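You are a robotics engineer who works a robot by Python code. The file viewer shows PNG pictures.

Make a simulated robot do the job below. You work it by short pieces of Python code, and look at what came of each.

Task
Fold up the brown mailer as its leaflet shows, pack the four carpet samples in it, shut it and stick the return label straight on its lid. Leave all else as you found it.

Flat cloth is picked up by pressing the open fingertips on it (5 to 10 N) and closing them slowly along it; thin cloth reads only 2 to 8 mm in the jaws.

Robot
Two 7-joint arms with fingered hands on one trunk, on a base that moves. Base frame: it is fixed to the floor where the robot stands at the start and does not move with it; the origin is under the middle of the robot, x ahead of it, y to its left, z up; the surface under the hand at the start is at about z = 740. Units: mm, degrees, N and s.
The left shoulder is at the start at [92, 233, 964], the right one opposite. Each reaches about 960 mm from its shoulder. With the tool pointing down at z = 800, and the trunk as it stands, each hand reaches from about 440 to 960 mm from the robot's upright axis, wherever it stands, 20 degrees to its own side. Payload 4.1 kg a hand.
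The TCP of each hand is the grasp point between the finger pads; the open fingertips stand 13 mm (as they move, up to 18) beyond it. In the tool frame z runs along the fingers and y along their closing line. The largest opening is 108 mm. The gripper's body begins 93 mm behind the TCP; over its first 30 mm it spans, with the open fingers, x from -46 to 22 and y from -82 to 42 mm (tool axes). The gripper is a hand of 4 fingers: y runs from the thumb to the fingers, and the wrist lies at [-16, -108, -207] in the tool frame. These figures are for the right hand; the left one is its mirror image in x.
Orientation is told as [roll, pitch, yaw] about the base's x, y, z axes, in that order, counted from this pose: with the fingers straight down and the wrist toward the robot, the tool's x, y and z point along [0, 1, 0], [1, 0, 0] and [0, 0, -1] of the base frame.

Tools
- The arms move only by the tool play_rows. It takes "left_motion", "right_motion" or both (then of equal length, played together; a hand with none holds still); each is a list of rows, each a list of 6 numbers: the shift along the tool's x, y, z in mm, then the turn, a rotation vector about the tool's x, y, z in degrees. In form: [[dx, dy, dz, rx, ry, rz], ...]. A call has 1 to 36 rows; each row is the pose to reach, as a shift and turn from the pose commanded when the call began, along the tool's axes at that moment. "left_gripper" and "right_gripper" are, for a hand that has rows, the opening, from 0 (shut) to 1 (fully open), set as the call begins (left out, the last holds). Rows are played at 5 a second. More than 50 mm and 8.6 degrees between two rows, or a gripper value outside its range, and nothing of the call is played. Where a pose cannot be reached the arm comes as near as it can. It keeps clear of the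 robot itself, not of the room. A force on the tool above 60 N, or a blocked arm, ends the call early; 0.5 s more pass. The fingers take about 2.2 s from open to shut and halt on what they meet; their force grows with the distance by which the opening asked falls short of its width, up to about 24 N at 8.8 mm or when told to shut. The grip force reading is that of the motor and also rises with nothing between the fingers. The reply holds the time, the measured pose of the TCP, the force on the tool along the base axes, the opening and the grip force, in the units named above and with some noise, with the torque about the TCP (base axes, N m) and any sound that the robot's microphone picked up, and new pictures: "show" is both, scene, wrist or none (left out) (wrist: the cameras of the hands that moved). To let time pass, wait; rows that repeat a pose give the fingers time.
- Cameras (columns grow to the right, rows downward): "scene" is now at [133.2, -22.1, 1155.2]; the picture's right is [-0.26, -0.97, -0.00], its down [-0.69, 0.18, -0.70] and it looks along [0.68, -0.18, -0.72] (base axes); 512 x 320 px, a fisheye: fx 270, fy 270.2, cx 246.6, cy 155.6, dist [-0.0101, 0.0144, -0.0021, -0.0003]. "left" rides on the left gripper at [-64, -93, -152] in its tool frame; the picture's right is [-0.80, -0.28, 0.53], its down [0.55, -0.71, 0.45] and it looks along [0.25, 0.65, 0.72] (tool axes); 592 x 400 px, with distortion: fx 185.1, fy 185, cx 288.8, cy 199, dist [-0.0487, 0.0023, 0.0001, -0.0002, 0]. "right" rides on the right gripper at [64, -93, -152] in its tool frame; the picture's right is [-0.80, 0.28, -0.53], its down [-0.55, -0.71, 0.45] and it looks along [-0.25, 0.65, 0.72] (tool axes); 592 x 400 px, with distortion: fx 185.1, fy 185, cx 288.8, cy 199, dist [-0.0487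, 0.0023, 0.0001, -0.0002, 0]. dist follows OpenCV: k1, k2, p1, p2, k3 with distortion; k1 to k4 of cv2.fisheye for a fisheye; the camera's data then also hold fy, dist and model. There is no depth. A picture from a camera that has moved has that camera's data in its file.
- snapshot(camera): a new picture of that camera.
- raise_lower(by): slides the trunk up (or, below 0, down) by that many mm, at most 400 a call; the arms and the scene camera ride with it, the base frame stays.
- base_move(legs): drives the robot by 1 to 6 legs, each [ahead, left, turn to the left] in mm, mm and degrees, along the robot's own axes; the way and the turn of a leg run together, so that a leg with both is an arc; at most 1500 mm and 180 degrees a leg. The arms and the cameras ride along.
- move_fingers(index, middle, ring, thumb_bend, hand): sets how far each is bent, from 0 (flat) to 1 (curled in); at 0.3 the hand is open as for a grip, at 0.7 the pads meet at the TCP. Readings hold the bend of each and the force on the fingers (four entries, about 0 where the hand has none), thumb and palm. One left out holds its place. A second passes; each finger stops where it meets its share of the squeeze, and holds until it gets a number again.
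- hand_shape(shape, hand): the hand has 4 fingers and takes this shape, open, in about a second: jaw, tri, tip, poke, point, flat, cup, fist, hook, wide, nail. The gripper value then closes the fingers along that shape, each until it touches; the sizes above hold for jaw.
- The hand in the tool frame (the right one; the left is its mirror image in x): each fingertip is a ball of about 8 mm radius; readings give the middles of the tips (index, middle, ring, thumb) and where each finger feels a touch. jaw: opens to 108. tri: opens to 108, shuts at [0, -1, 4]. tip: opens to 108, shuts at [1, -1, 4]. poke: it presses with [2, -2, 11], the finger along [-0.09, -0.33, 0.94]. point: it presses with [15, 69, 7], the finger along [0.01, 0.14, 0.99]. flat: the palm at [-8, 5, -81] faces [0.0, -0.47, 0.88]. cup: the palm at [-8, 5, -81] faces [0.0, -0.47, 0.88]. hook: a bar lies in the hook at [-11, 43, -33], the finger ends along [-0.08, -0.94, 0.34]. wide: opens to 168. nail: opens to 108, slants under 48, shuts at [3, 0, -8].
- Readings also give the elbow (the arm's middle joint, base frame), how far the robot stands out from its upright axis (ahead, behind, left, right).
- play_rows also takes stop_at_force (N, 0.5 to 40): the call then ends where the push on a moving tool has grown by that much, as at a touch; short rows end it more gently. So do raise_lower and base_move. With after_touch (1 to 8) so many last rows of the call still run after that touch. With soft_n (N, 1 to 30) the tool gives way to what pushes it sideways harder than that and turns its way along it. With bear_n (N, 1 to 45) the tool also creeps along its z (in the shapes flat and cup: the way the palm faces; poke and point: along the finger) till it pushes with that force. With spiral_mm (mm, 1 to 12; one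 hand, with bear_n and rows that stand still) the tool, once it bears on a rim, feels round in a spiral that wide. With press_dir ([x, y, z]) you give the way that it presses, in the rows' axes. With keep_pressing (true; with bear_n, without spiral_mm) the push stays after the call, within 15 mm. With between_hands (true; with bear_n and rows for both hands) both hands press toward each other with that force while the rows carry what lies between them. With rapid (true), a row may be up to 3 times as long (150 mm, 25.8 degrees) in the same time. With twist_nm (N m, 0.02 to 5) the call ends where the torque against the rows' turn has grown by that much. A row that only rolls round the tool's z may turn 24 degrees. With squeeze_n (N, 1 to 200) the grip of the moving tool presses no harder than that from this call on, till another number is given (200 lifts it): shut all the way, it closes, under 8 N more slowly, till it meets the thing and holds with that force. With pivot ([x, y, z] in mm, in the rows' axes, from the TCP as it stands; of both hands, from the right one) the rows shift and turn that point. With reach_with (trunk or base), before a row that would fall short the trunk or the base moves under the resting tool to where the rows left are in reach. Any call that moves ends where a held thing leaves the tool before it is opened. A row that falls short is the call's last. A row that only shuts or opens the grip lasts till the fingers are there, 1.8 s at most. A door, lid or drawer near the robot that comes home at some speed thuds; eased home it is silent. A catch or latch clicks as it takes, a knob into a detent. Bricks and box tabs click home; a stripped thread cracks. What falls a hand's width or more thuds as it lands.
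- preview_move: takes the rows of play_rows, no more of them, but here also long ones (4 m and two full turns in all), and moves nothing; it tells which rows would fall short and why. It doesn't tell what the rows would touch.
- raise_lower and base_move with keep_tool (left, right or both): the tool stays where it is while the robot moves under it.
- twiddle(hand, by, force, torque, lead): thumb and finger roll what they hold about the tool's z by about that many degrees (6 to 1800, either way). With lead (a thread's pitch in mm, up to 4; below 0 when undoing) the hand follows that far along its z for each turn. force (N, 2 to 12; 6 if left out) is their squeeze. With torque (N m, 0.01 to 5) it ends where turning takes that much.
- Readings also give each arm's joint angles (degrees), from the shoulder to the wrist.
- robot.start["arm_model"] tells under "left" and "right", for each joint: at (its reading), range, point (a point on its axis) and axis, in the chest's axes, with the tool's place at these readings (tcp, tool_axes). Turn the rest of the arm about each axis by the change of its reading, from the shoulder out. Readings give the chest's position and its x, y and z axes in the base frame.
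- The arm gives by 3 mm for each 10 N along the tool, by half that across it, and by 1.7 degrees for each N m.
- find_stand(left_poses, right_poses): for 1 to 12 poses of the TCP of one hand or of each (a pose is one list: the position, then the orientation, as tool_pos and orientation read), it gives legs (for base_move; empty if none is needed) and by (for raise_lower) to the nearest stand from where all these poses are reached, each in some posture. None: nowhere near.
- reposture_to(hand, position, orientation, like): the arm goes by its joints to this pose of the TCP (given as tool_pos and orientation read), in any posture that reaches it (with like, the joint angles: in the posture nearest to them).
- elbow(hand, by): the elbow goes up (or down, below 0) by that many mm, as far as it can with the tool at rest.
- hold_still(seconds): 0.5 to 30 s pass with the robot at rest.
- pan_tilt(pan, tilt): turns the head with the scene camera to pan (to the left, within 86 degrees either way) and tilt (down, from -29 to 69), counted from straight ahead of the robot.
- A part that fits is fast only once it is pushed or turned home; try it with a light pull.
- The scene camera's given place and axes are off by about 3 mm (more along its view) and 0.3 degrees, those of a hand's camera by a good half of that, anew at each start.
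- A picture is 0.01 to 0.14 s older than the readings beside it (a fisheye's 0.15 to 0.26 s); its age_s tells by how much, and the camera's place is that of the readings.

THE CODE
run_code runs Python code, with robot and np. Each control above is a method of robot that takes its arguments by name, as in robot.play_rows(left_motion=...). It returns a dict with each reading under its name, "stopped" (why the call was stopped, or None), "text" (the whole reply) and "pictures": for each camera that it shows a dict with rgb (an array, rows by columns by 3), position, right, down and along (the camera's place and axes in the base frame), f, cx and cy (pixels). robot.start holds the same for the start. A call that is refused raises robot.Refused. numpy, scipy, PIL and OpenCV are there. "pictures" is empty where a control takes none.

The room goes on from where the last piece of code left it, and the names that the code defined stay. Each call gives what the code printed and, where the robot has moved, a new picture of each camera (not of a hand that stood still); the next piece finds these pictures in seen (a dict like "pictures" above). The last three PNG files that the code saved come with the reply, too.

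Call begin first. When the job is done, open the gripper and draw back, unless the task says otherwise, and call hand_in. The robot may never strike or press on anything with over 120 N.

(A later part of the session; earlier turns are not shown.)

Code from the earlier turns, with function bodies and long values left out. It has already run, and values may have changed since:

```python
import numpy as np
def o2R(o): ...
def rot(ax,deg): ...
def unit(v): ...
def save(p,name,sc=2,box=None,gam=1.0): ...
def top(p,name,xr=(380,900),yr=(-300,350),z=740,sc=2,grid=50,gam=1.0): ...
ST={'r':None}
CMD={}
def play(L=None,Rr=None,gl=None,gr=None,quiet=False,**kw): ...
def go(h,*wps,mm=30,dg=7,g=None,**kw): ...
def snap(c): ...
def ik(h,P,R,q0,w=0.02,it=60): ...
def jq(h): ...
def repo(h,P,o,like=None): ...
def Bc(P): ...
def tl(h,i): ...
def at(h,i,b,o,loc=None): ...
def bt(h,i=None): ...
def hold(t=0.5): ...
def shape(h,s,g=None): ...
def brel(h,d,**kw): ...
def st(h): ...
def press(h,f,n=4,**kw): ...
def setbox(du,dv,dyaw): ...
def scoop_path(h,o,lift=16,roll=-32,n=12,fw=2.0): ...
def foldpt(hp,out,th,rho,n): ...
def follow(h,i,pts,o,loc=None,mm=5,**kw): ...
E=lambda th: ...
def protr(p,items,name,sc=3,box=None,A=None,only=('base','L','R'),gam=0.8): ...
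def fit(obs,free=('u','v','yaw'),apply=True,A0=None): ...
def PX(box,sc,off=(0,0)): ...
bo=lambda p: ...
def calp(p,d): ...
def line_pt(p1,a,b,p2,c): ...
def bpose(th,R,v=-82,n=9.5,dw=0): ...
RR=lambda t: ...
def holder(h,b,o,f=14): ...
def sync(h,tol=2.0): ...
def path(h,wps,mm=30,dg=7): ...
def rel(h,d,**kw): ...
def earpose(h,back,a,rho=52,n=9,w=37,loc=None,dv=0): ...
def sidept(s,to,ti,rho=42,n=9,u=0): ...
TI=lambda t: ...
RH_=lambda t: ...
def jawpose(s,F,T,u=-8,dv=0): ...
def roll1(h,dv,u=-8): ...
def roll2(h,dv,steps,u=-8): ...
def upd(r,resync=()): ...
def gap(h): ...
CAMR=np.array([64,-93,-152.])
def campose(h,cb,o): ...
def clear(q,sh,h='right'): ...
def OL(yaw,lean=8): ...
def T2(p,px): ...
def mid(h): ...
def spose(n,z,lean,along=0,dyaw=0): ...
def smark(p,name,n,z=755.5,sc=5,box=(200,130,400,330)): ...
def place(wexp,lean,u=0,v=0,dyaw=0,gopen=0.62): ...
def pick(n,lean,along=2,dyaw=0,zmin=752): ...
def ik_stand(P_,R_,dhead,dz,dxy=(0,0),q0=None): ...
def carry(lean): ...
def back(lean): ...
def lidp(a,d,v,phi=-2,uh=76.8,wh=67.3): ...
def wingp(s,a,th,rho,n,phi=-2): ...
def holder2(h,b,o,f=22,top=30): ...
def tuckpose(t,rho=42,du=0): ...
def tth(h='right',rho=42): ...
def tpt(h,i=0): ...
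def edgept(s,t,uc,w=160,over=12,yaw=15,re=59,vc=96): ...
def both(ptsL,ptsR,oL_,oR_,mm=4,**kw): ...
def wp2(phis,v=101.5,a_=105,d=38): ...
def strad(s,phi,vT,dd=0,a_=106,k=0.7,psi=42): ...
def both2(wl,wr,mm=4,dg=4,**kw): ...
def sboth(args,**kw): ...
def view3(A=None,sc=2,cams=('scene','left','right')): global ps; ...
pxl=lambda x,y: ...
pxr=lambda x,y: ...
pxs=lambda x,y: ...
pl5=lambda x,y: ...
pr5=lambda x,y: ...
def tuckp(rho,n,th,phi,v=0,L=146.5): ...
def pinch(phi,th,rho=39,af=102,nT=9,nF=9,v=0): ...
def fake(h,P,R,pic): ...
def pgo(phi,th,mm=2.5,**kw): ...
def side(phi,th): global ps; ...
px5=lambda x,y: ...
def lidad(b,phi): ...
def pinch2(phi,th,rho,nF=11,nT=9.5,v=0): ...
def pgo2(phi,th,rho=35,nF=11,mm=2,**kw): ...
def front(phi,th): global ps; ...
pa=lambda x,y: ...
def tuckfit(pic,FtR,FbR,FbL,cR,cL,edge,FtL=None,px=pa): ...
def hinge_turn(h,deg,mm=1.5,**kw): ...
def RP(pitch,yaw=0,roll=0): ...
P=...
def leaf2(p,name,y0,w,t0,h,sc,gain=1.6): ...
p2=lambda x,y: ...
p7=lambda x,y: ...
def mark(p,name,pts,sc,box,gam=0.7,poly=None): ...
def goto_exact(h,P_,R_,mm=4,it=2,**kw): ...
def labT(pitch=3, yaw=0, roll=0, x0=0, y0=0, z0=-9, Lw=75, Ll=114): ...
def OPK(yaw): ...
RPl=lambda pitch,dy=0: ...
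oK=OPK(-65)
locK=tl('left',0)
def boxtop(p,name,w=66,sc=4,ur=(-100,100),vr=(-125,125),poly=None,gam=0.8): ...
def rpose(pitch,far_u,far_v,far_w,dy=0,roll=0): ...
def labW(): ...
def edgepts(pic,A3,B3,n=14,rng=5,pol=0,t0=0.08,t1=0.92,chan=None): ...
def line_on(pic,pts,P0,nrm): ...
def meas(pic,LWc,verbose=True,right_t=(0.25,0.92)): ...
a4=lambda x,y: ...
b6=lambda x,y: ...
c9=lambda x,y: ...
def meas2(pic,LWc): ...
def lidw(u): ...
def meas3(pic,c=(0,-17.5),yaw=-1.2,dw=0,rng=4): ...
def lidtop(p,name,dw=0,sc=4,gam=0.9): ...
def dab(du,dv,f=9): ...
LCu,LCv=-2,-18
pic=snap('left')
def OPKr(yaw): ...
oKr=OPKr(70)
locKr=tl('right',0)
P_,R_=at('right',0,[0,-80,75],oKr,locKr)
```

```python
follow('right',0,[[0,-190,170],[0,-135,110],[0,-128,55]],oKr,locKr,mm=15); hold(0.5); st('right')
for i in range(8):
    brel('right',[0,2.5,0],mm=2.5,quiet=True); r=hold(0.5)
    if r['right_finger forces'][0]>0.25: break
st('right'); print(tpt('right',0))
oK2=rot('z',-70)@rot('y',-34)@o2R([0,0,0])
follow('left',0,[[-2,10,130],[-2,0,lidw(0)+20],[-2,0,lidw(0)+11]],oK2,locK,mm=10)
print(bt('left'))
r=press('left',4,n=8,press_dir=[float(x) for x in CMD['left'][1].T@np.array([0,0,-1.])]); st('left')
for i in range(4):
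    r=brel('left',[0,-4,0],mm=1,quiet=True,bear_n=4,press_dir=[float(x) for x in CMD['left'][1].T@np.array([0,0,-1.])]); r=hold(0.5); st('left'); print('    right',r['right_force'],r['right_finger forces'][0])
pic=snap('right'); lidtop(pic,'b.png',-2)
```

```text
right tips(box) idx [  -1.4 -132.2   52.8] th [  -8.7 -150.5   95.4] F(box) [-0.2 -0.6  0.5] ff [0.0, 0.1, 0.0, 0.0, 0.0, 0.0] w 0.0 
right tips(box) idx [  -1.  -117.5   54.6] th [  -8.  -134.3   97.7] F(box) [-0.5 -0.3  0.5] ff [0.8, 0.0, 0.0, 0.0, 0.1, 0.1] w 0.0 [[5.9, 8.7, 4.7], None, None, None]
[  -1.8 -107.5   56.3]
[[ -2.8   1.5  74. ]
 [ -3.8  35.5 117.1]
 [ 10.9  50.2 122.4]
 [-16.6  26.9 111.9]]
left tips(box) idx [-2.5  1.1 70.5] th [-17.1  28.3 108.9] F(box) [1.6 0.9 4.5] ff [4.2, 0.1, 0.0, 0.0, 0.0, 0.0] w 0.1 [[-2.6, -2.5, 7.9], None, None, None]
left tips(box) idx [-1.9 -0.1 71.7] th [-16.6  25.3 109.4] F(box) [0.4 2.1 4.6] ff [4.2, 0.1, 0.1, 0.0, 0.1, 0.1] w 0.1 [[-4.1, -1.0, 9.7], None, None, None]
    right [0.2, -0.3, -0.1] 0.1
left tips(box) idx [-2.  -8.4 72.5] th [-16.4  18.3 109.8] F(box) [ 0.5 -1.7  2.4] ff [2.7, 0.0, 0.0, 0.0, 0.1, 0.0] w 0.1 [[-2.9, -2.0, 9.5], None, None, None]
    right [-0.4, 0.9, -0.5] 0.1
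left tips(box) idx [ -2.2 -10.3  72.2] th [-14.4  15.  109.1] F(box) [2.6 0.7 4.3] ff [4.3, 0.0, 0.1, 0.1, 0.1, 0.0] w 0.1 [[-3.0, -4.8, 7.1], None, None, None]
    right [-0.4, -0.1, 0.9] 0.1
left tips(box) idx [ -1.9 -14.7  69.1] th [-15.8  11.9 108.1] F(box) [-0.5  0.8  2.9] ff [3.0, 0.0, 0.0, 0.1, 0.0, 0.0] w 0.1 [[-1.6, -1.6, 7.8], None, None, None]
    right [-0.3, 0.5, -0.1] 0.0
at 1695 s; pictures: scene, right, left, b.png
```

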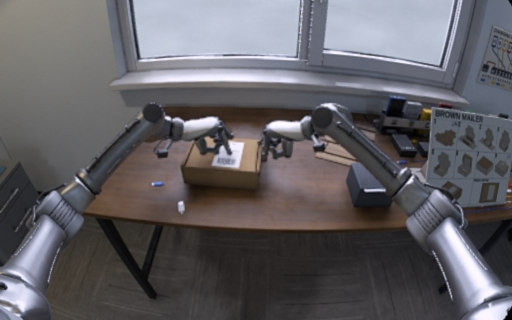

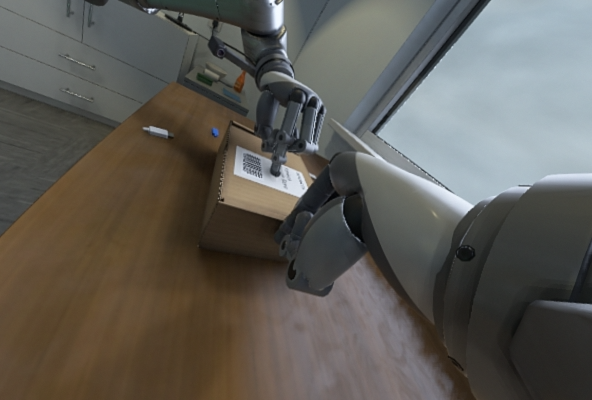

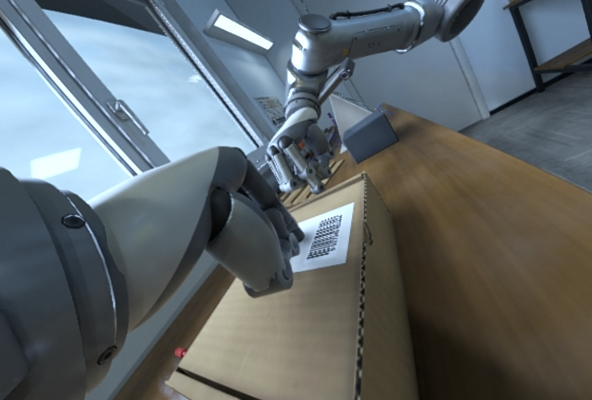

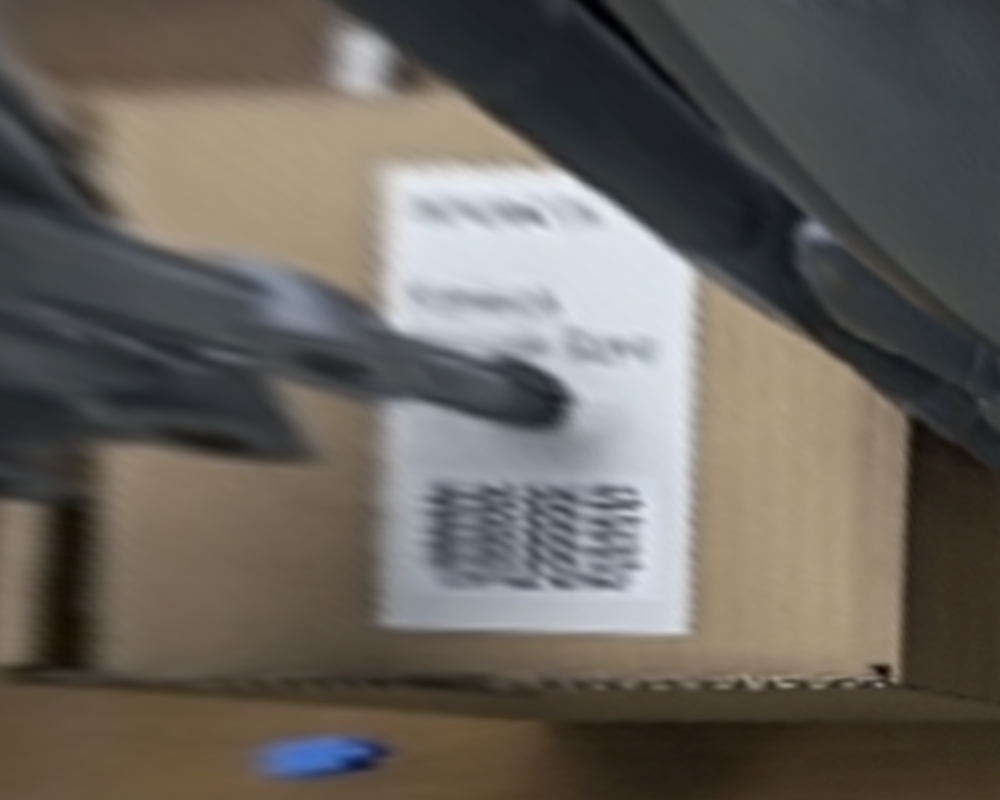

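```python
brel('left',[0,0,25],mm=6,quiet=True); st('right')
follow('left',0,[[62,-10,120]],oK,locK,mm=10); hold(0.7)
pic=snap('left'); m=meas3(pic,c=(-3.5,-13),dw=2,rng=6); lidtop(pic,'a.png',2)
```

```text
right tips(box) idx [  -1.8 -116.1   54.7] th [  -7.7 -134.2   97.4] F(box) [-0.8  0.6 -0.3] ff [0.1, 0.0, 0.0, 0.0, 0.0, 0.0] w 0.0 
near (array([-62.1, -12.3,  65.9]), -1.47, 0.02, 20)
right (array([ -4.3, -47.9,  67.8]), -1.45, 0.07, 20)
far (array([ 52.5, -13.9,  69.5]), -1.27, 0.09, 20)
left (array([-3.4, 28.8, 67.8]), -1.37, 0.37, 19)
box back (array([73.5, -0.6, 70. ]), -0.15, 0.09, 24)
box right in (array([  3.6, -96.9,  70. ]), 0.71, 1.14, 18)
at 1700 s; pictures: scene, left, a.png
```

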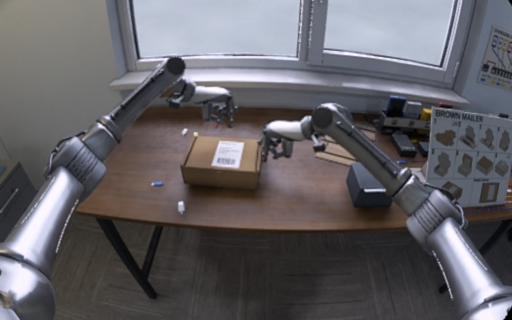

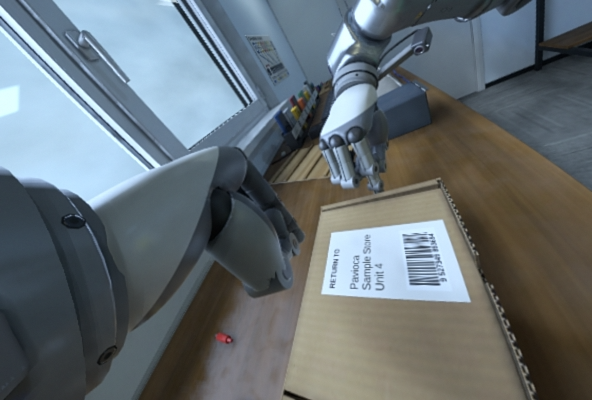

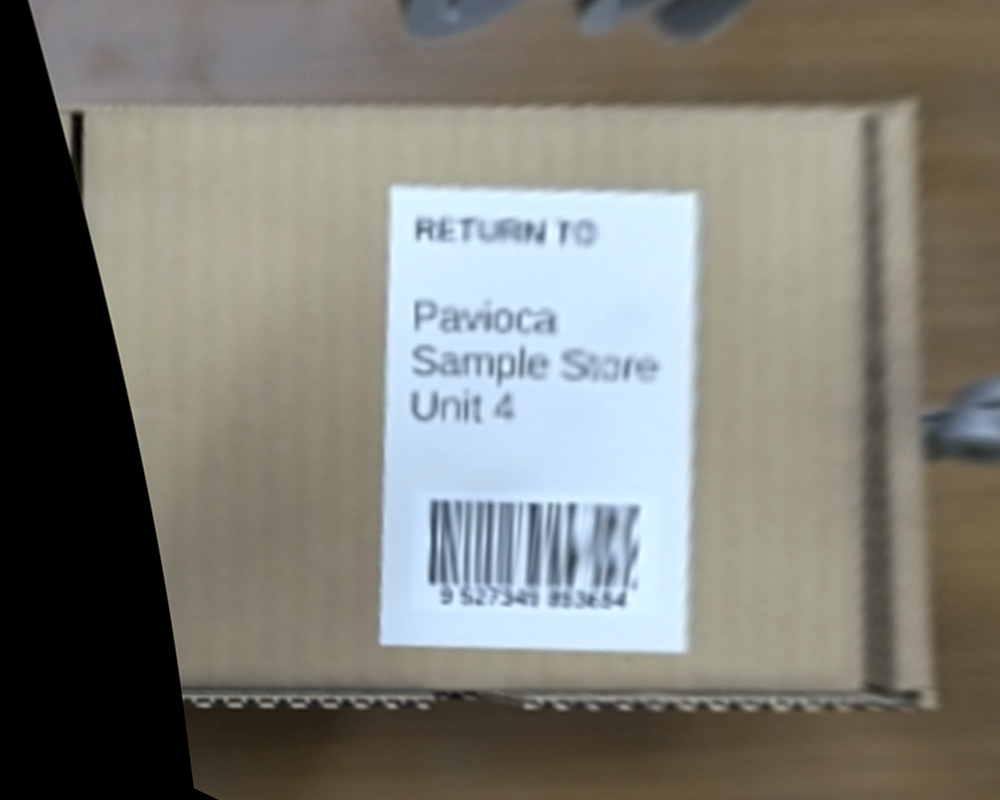

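```python
setbox(-1.5,4,0)
def rub(u,f=6):
    follow('right',0,[[bt('right',0)[0],-126,55],[u,-126,55],[u,-118,55]],oKr,locKr,mm=6)
    follow('left',0,[[u,10,lidw(u)+28],[u,10,lidw(u)+10]],oK2,locK,mm=10)
    pdv=[float(x) for x in CMD['left'][1].T@np.array([0,0,-1.])]
    press('left',f,n=7,press_dir=pdv)
    out=[]
    for k in range(2):
        r=brel('left',[0,-27,0],mm=2.5,quiet=True,bear_n=f,press_dir=pdv); out.append((bt('left',0).round(0).tolist(),r['left_force'],r['left_finger forces'][0],r['right_finger forces'][0],r['stopped']))
    print(u,out)
    brel('left',[0,0,22],mm=6,quiet=True)
for u in (-2,22,45): rub(u)
follow('left',0,[[62,-14,120]],oK,locK,mm=10); hold(0.7)
pic=snap('left'); m=meas3(pic,c=(-2.5,-15),dw=2,rng=6); lidtop(pic,'a.png',2)
```

```text
{'O': array([584.3, 129.1, 743. ]), 'yaw': np.float64(-1.2581096602033153)}
-2 [([-3.0, -14.0, 71.0], [-0.6, 3.4, 6.1], 5.9, 0.0, None), ([-3.0, -38.0, 71.0], [0.0, 3.4, 6.6], 6.5, 0.1, None)]
22 [([20.0, -16.0, 73.0], [-1.3, 2.0, 4.9], 5.4, 0.3, None), ([15.0, -34.0, 73.0], [-1.2, 2.8, 5.5], 5.7, 0.6, None)]
45 [([43.0, -12.0, 72.0], [0.3, 4.1, 5.6], 6.2, 0.2, None), ([44.0, -41.0, 72.0], [-0.7, 3.7, 6.0], 6.2, 2.6, None)]
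near (array([-57.8, -13.2,  66.1]), -0.5, 0.03, 20)
right (array([ -3.3, -53.6,  67.8]), -0.33, 0.09, 20)
far (array([ 57.5, -16.9,  69.7]), -0.48, 0.06, 20)
left (array([-8.3, 23.6, 67.6]), -0.37, 0.33, 17)
box back (array([78.4, -1.9, 70. ]), 0.95, 0.08, 24)
box right in (array([   2.7, -100.6,   70. ]), 0.59, 0.06, 20)
at 1739 s; pictures: scene, right, left, a.png
```

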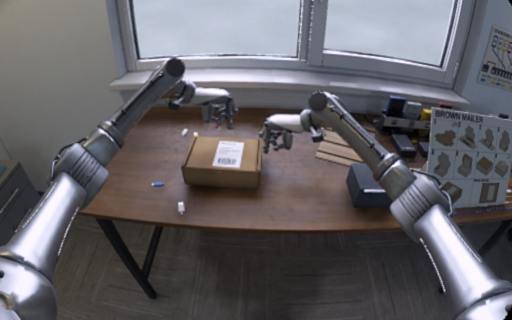

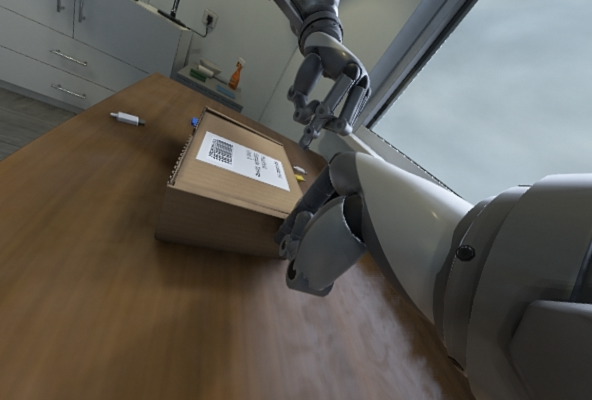

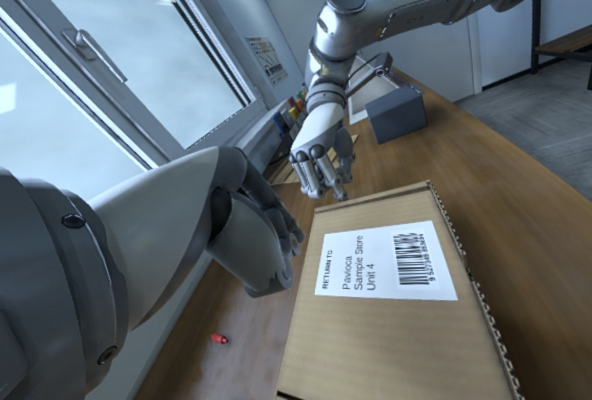

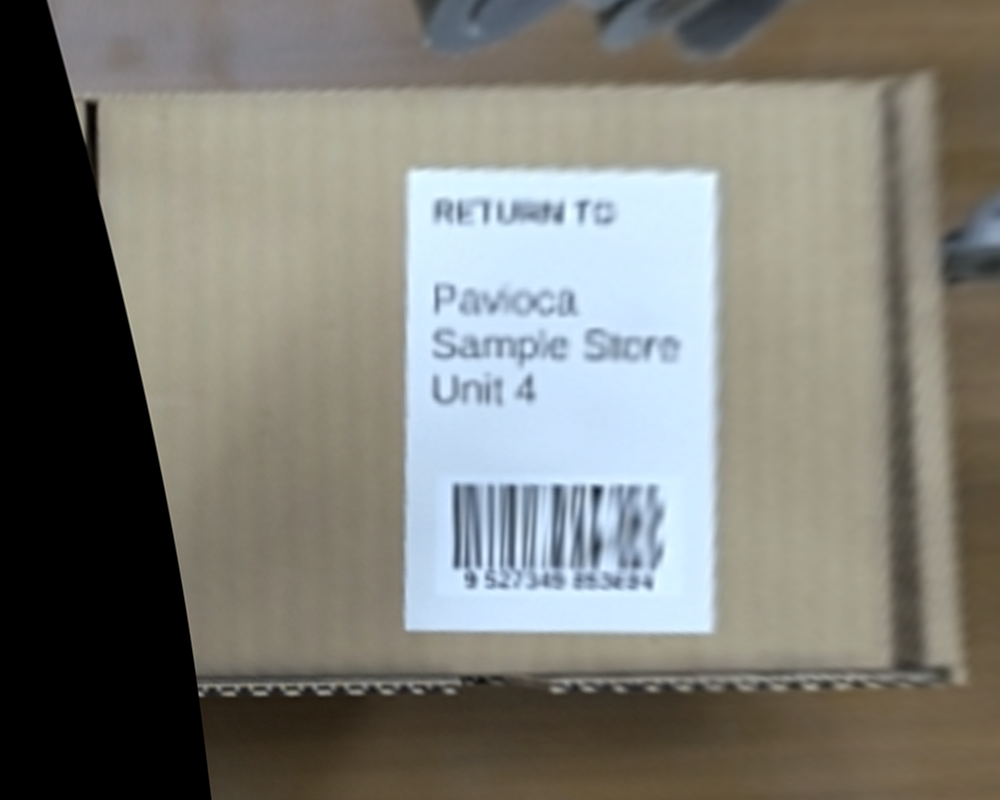

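```python
setbox(2.5,-0.5,1.0)
for u in (-25,-47): rub(u)
follow('left',0,[[62,-14,120]],oK,locK,mm=10)
follow('right',0,[[-47,-140,58],[-47,-150,140]],oKr,locKr,mm=12); hold(0.7)
pic=snap('left'); m=meas3(pic,c=(-2.5,-15),dw=2,rng=6); lidtop(pic,'a.png',2)
```

```text
{'O': array([586.8, 128.5, 743. ]), 'yaw': np.float64(-0.25810966020331527)}
-25 [([-27.0, -13.0, 70.0], [0.3, 3.0, 5.9], 5.6, 0.2, None), ([-29.0, -40.0, 70.0], [-0.3, 3.0, 6.0], 5.8, 0.3, None)]
-47 [([-49.0, -14.0, 71.0], [2.0, 1.1, 7.4], 7.9, 0.0, None), ([-52.0, -35.0, 71.0], [-0.6, 1.9, 6.1], 5.6, 0.0, None)]
near (array([-60., -14.,  66.]), -1.04, 0.02, 20)
right (array([ -3.2, -56.5,  67.8]), -0.95, 0.12, 20)
far (array([ 55.6, -16.5,  69.6]), -1.16, 0.07, 20)
left (array([-1.9, 21. , 67.8]), -0.86, 0.08, 20)
box back (array([76.7, -1.5, 70. ]), 0.35, 0.07, 24)
box right in (array([   3. , -103.4,   70. ]), 0.11, 0.14, 20)
at 1771 s; pictures: scene, right, left, a.png
```

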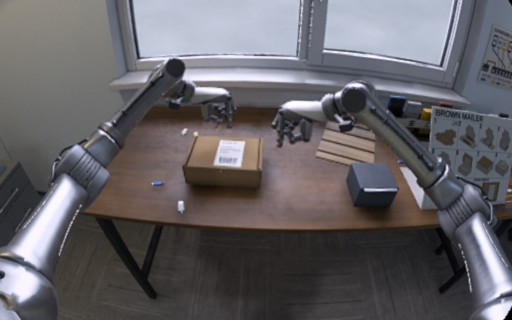

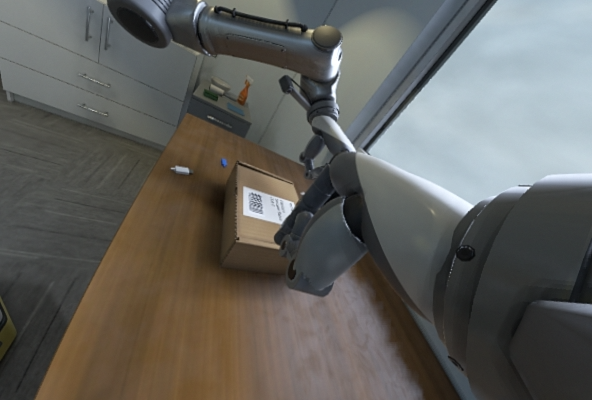

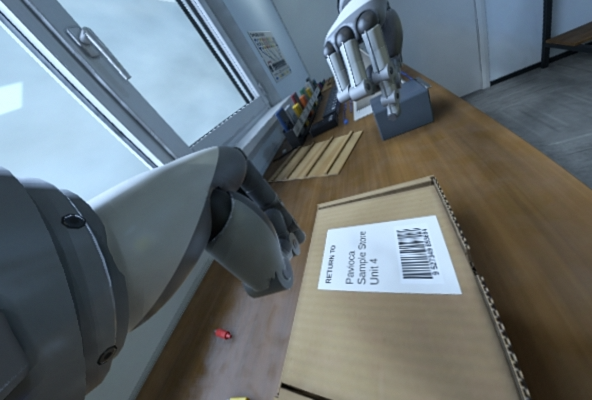

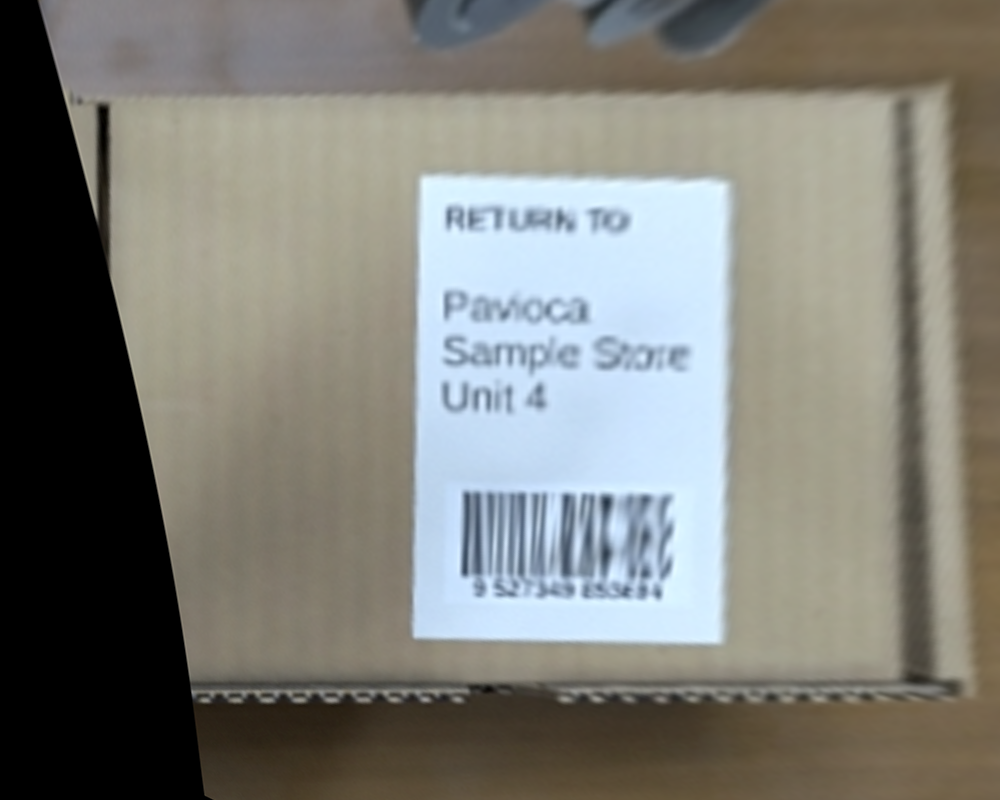

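```python
pl,Rl=CMD['left']; pr,Rr_=CMD['right']
both2([(pl+[-20,40,80],Rl),(np.array([500,330,1000.]),o2R([0,-10,-45]))],[(pr+[0,-30,60],Rr_),(np.array([490,-130,1000.]),o2R([0,-10,45]))],mm=20,dg=5)
shape('left','jaw'); shape('right','jaw')
play(L=[CMD['left']]*8,Rr=[CMD['right']]*8,gl=1.0,gr=1.0,squeeze_n=200)
r=hold(10)
ps={c:snap(c) for c in ['left','right','scene']}
print(P.keys() if isinstance(P,dict) else type(P))
P0=P['scene'] if isinstance(P,dict) and 'scene' in P else robot.start['pictures']['scene']
top(P0,'a.png',(360,1000),(-620,480),742,1.1); top(ps['scene'],'b.png',(360,1000),(-620,480),742,1.1); save(ps['scene'],'c.png',3,(70,80,512,250))
```

```text
t=1778.4 
  left [501.1, 329.9, 999.8] [-0.1, -9.8, -45.1] F [0.7, 0.1, 0.3] w 105.5 g 0.1 ff [0.0, 0.0, 0.0, 0.1, 0.0, 0.0]
  right [488.6, -130.3, 998.2] [-0.2, -10.2, 45.2] F [-0.6, 0.2, 0.5] w 104.2 g 0.1 ff [0.0, 0.1, 0.1, 0.1, 0.0, 0.1]
   > left joints allow a turn about the tool's z of: [160.0, -170.0]
   > right joints allow a turn about the tool's z of: [190.0, -190.0]
   > stops so far: 5
<class 'numpy.ndarray'>
at 1788 s; pictures: scene, right, left, a.png, b.png, c.png
```

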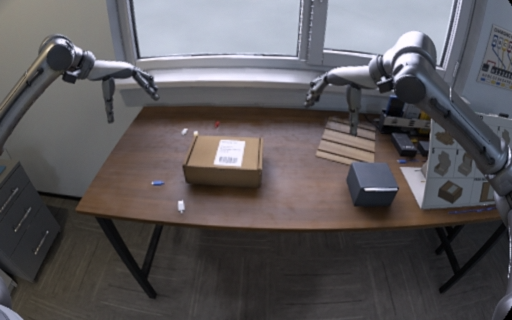

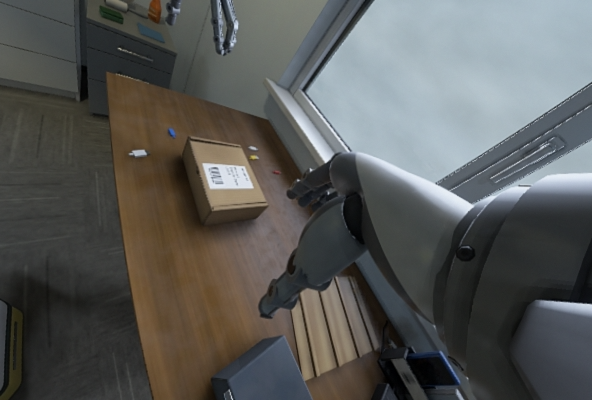

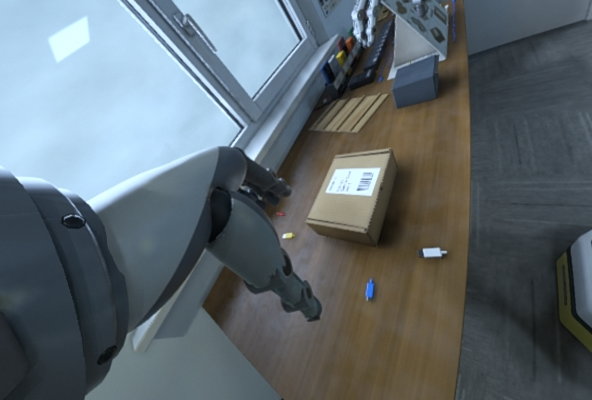

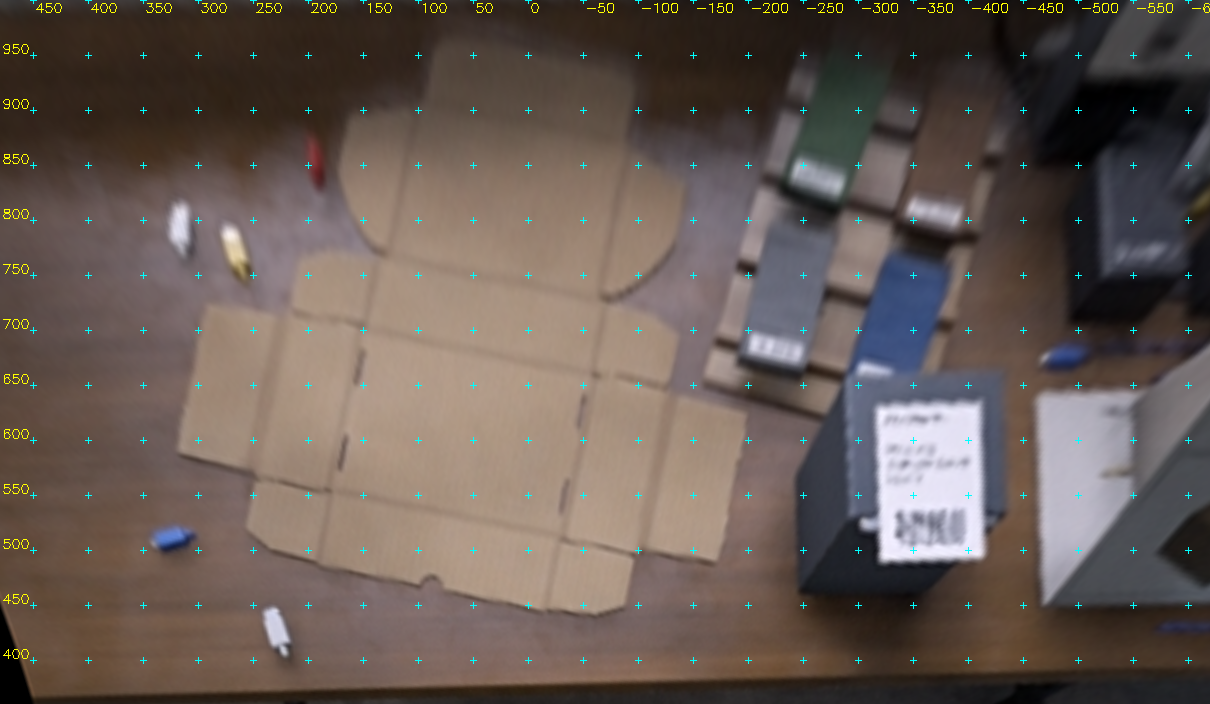

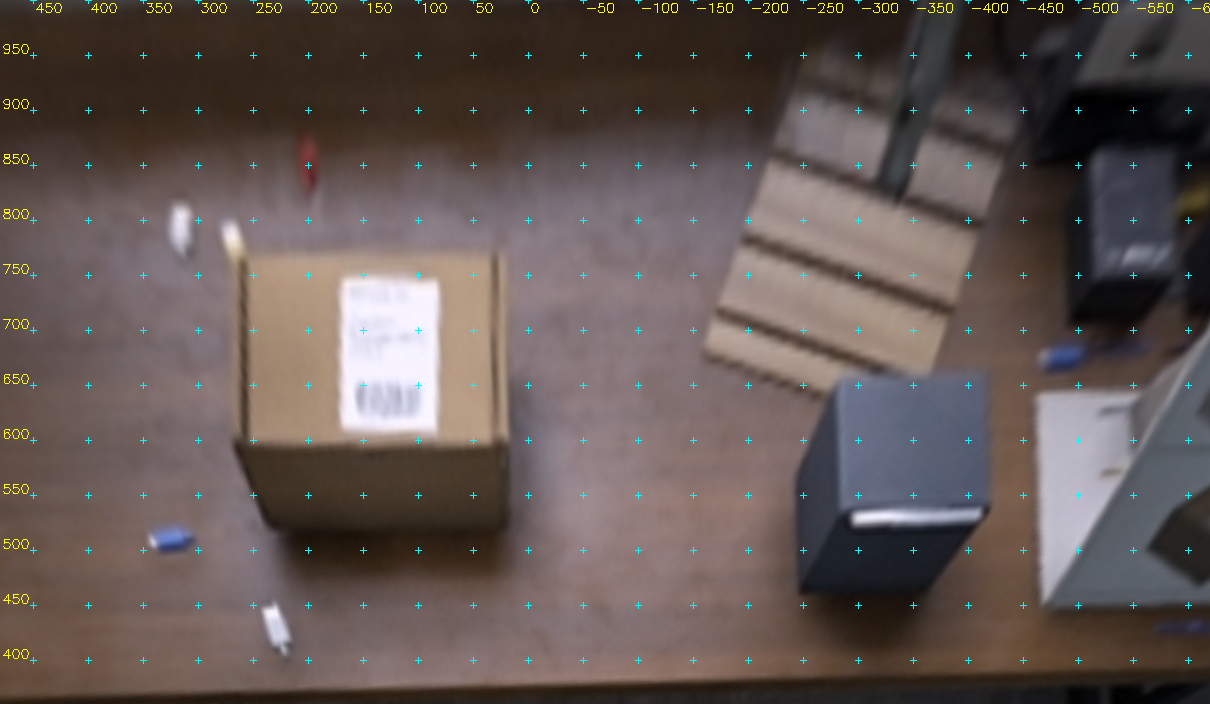

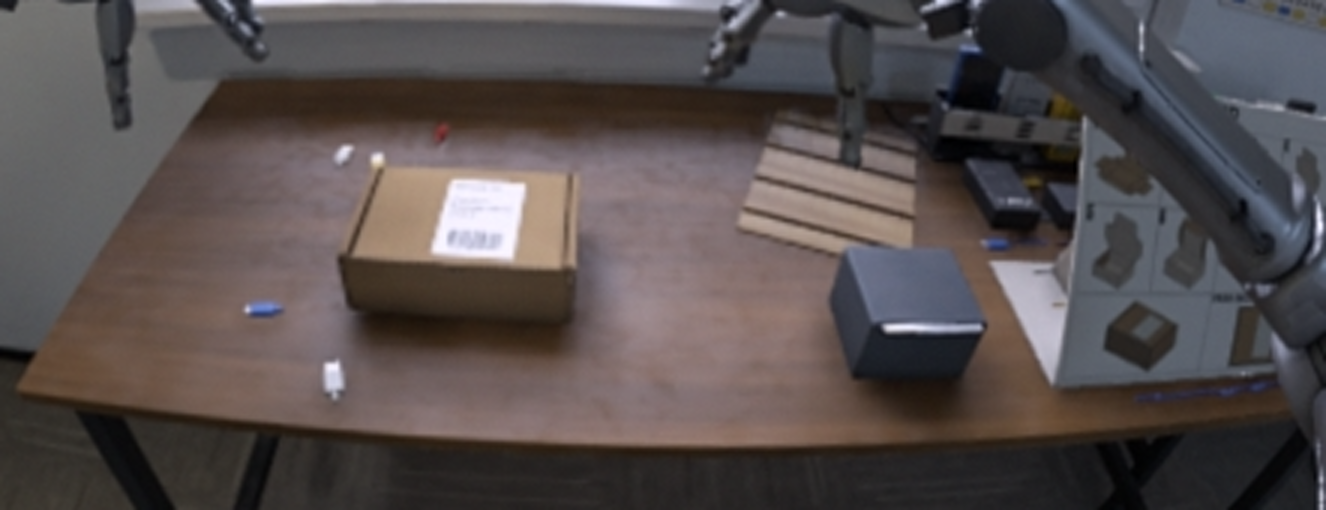

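Request:
hand_in()

```text
Handed in.
```

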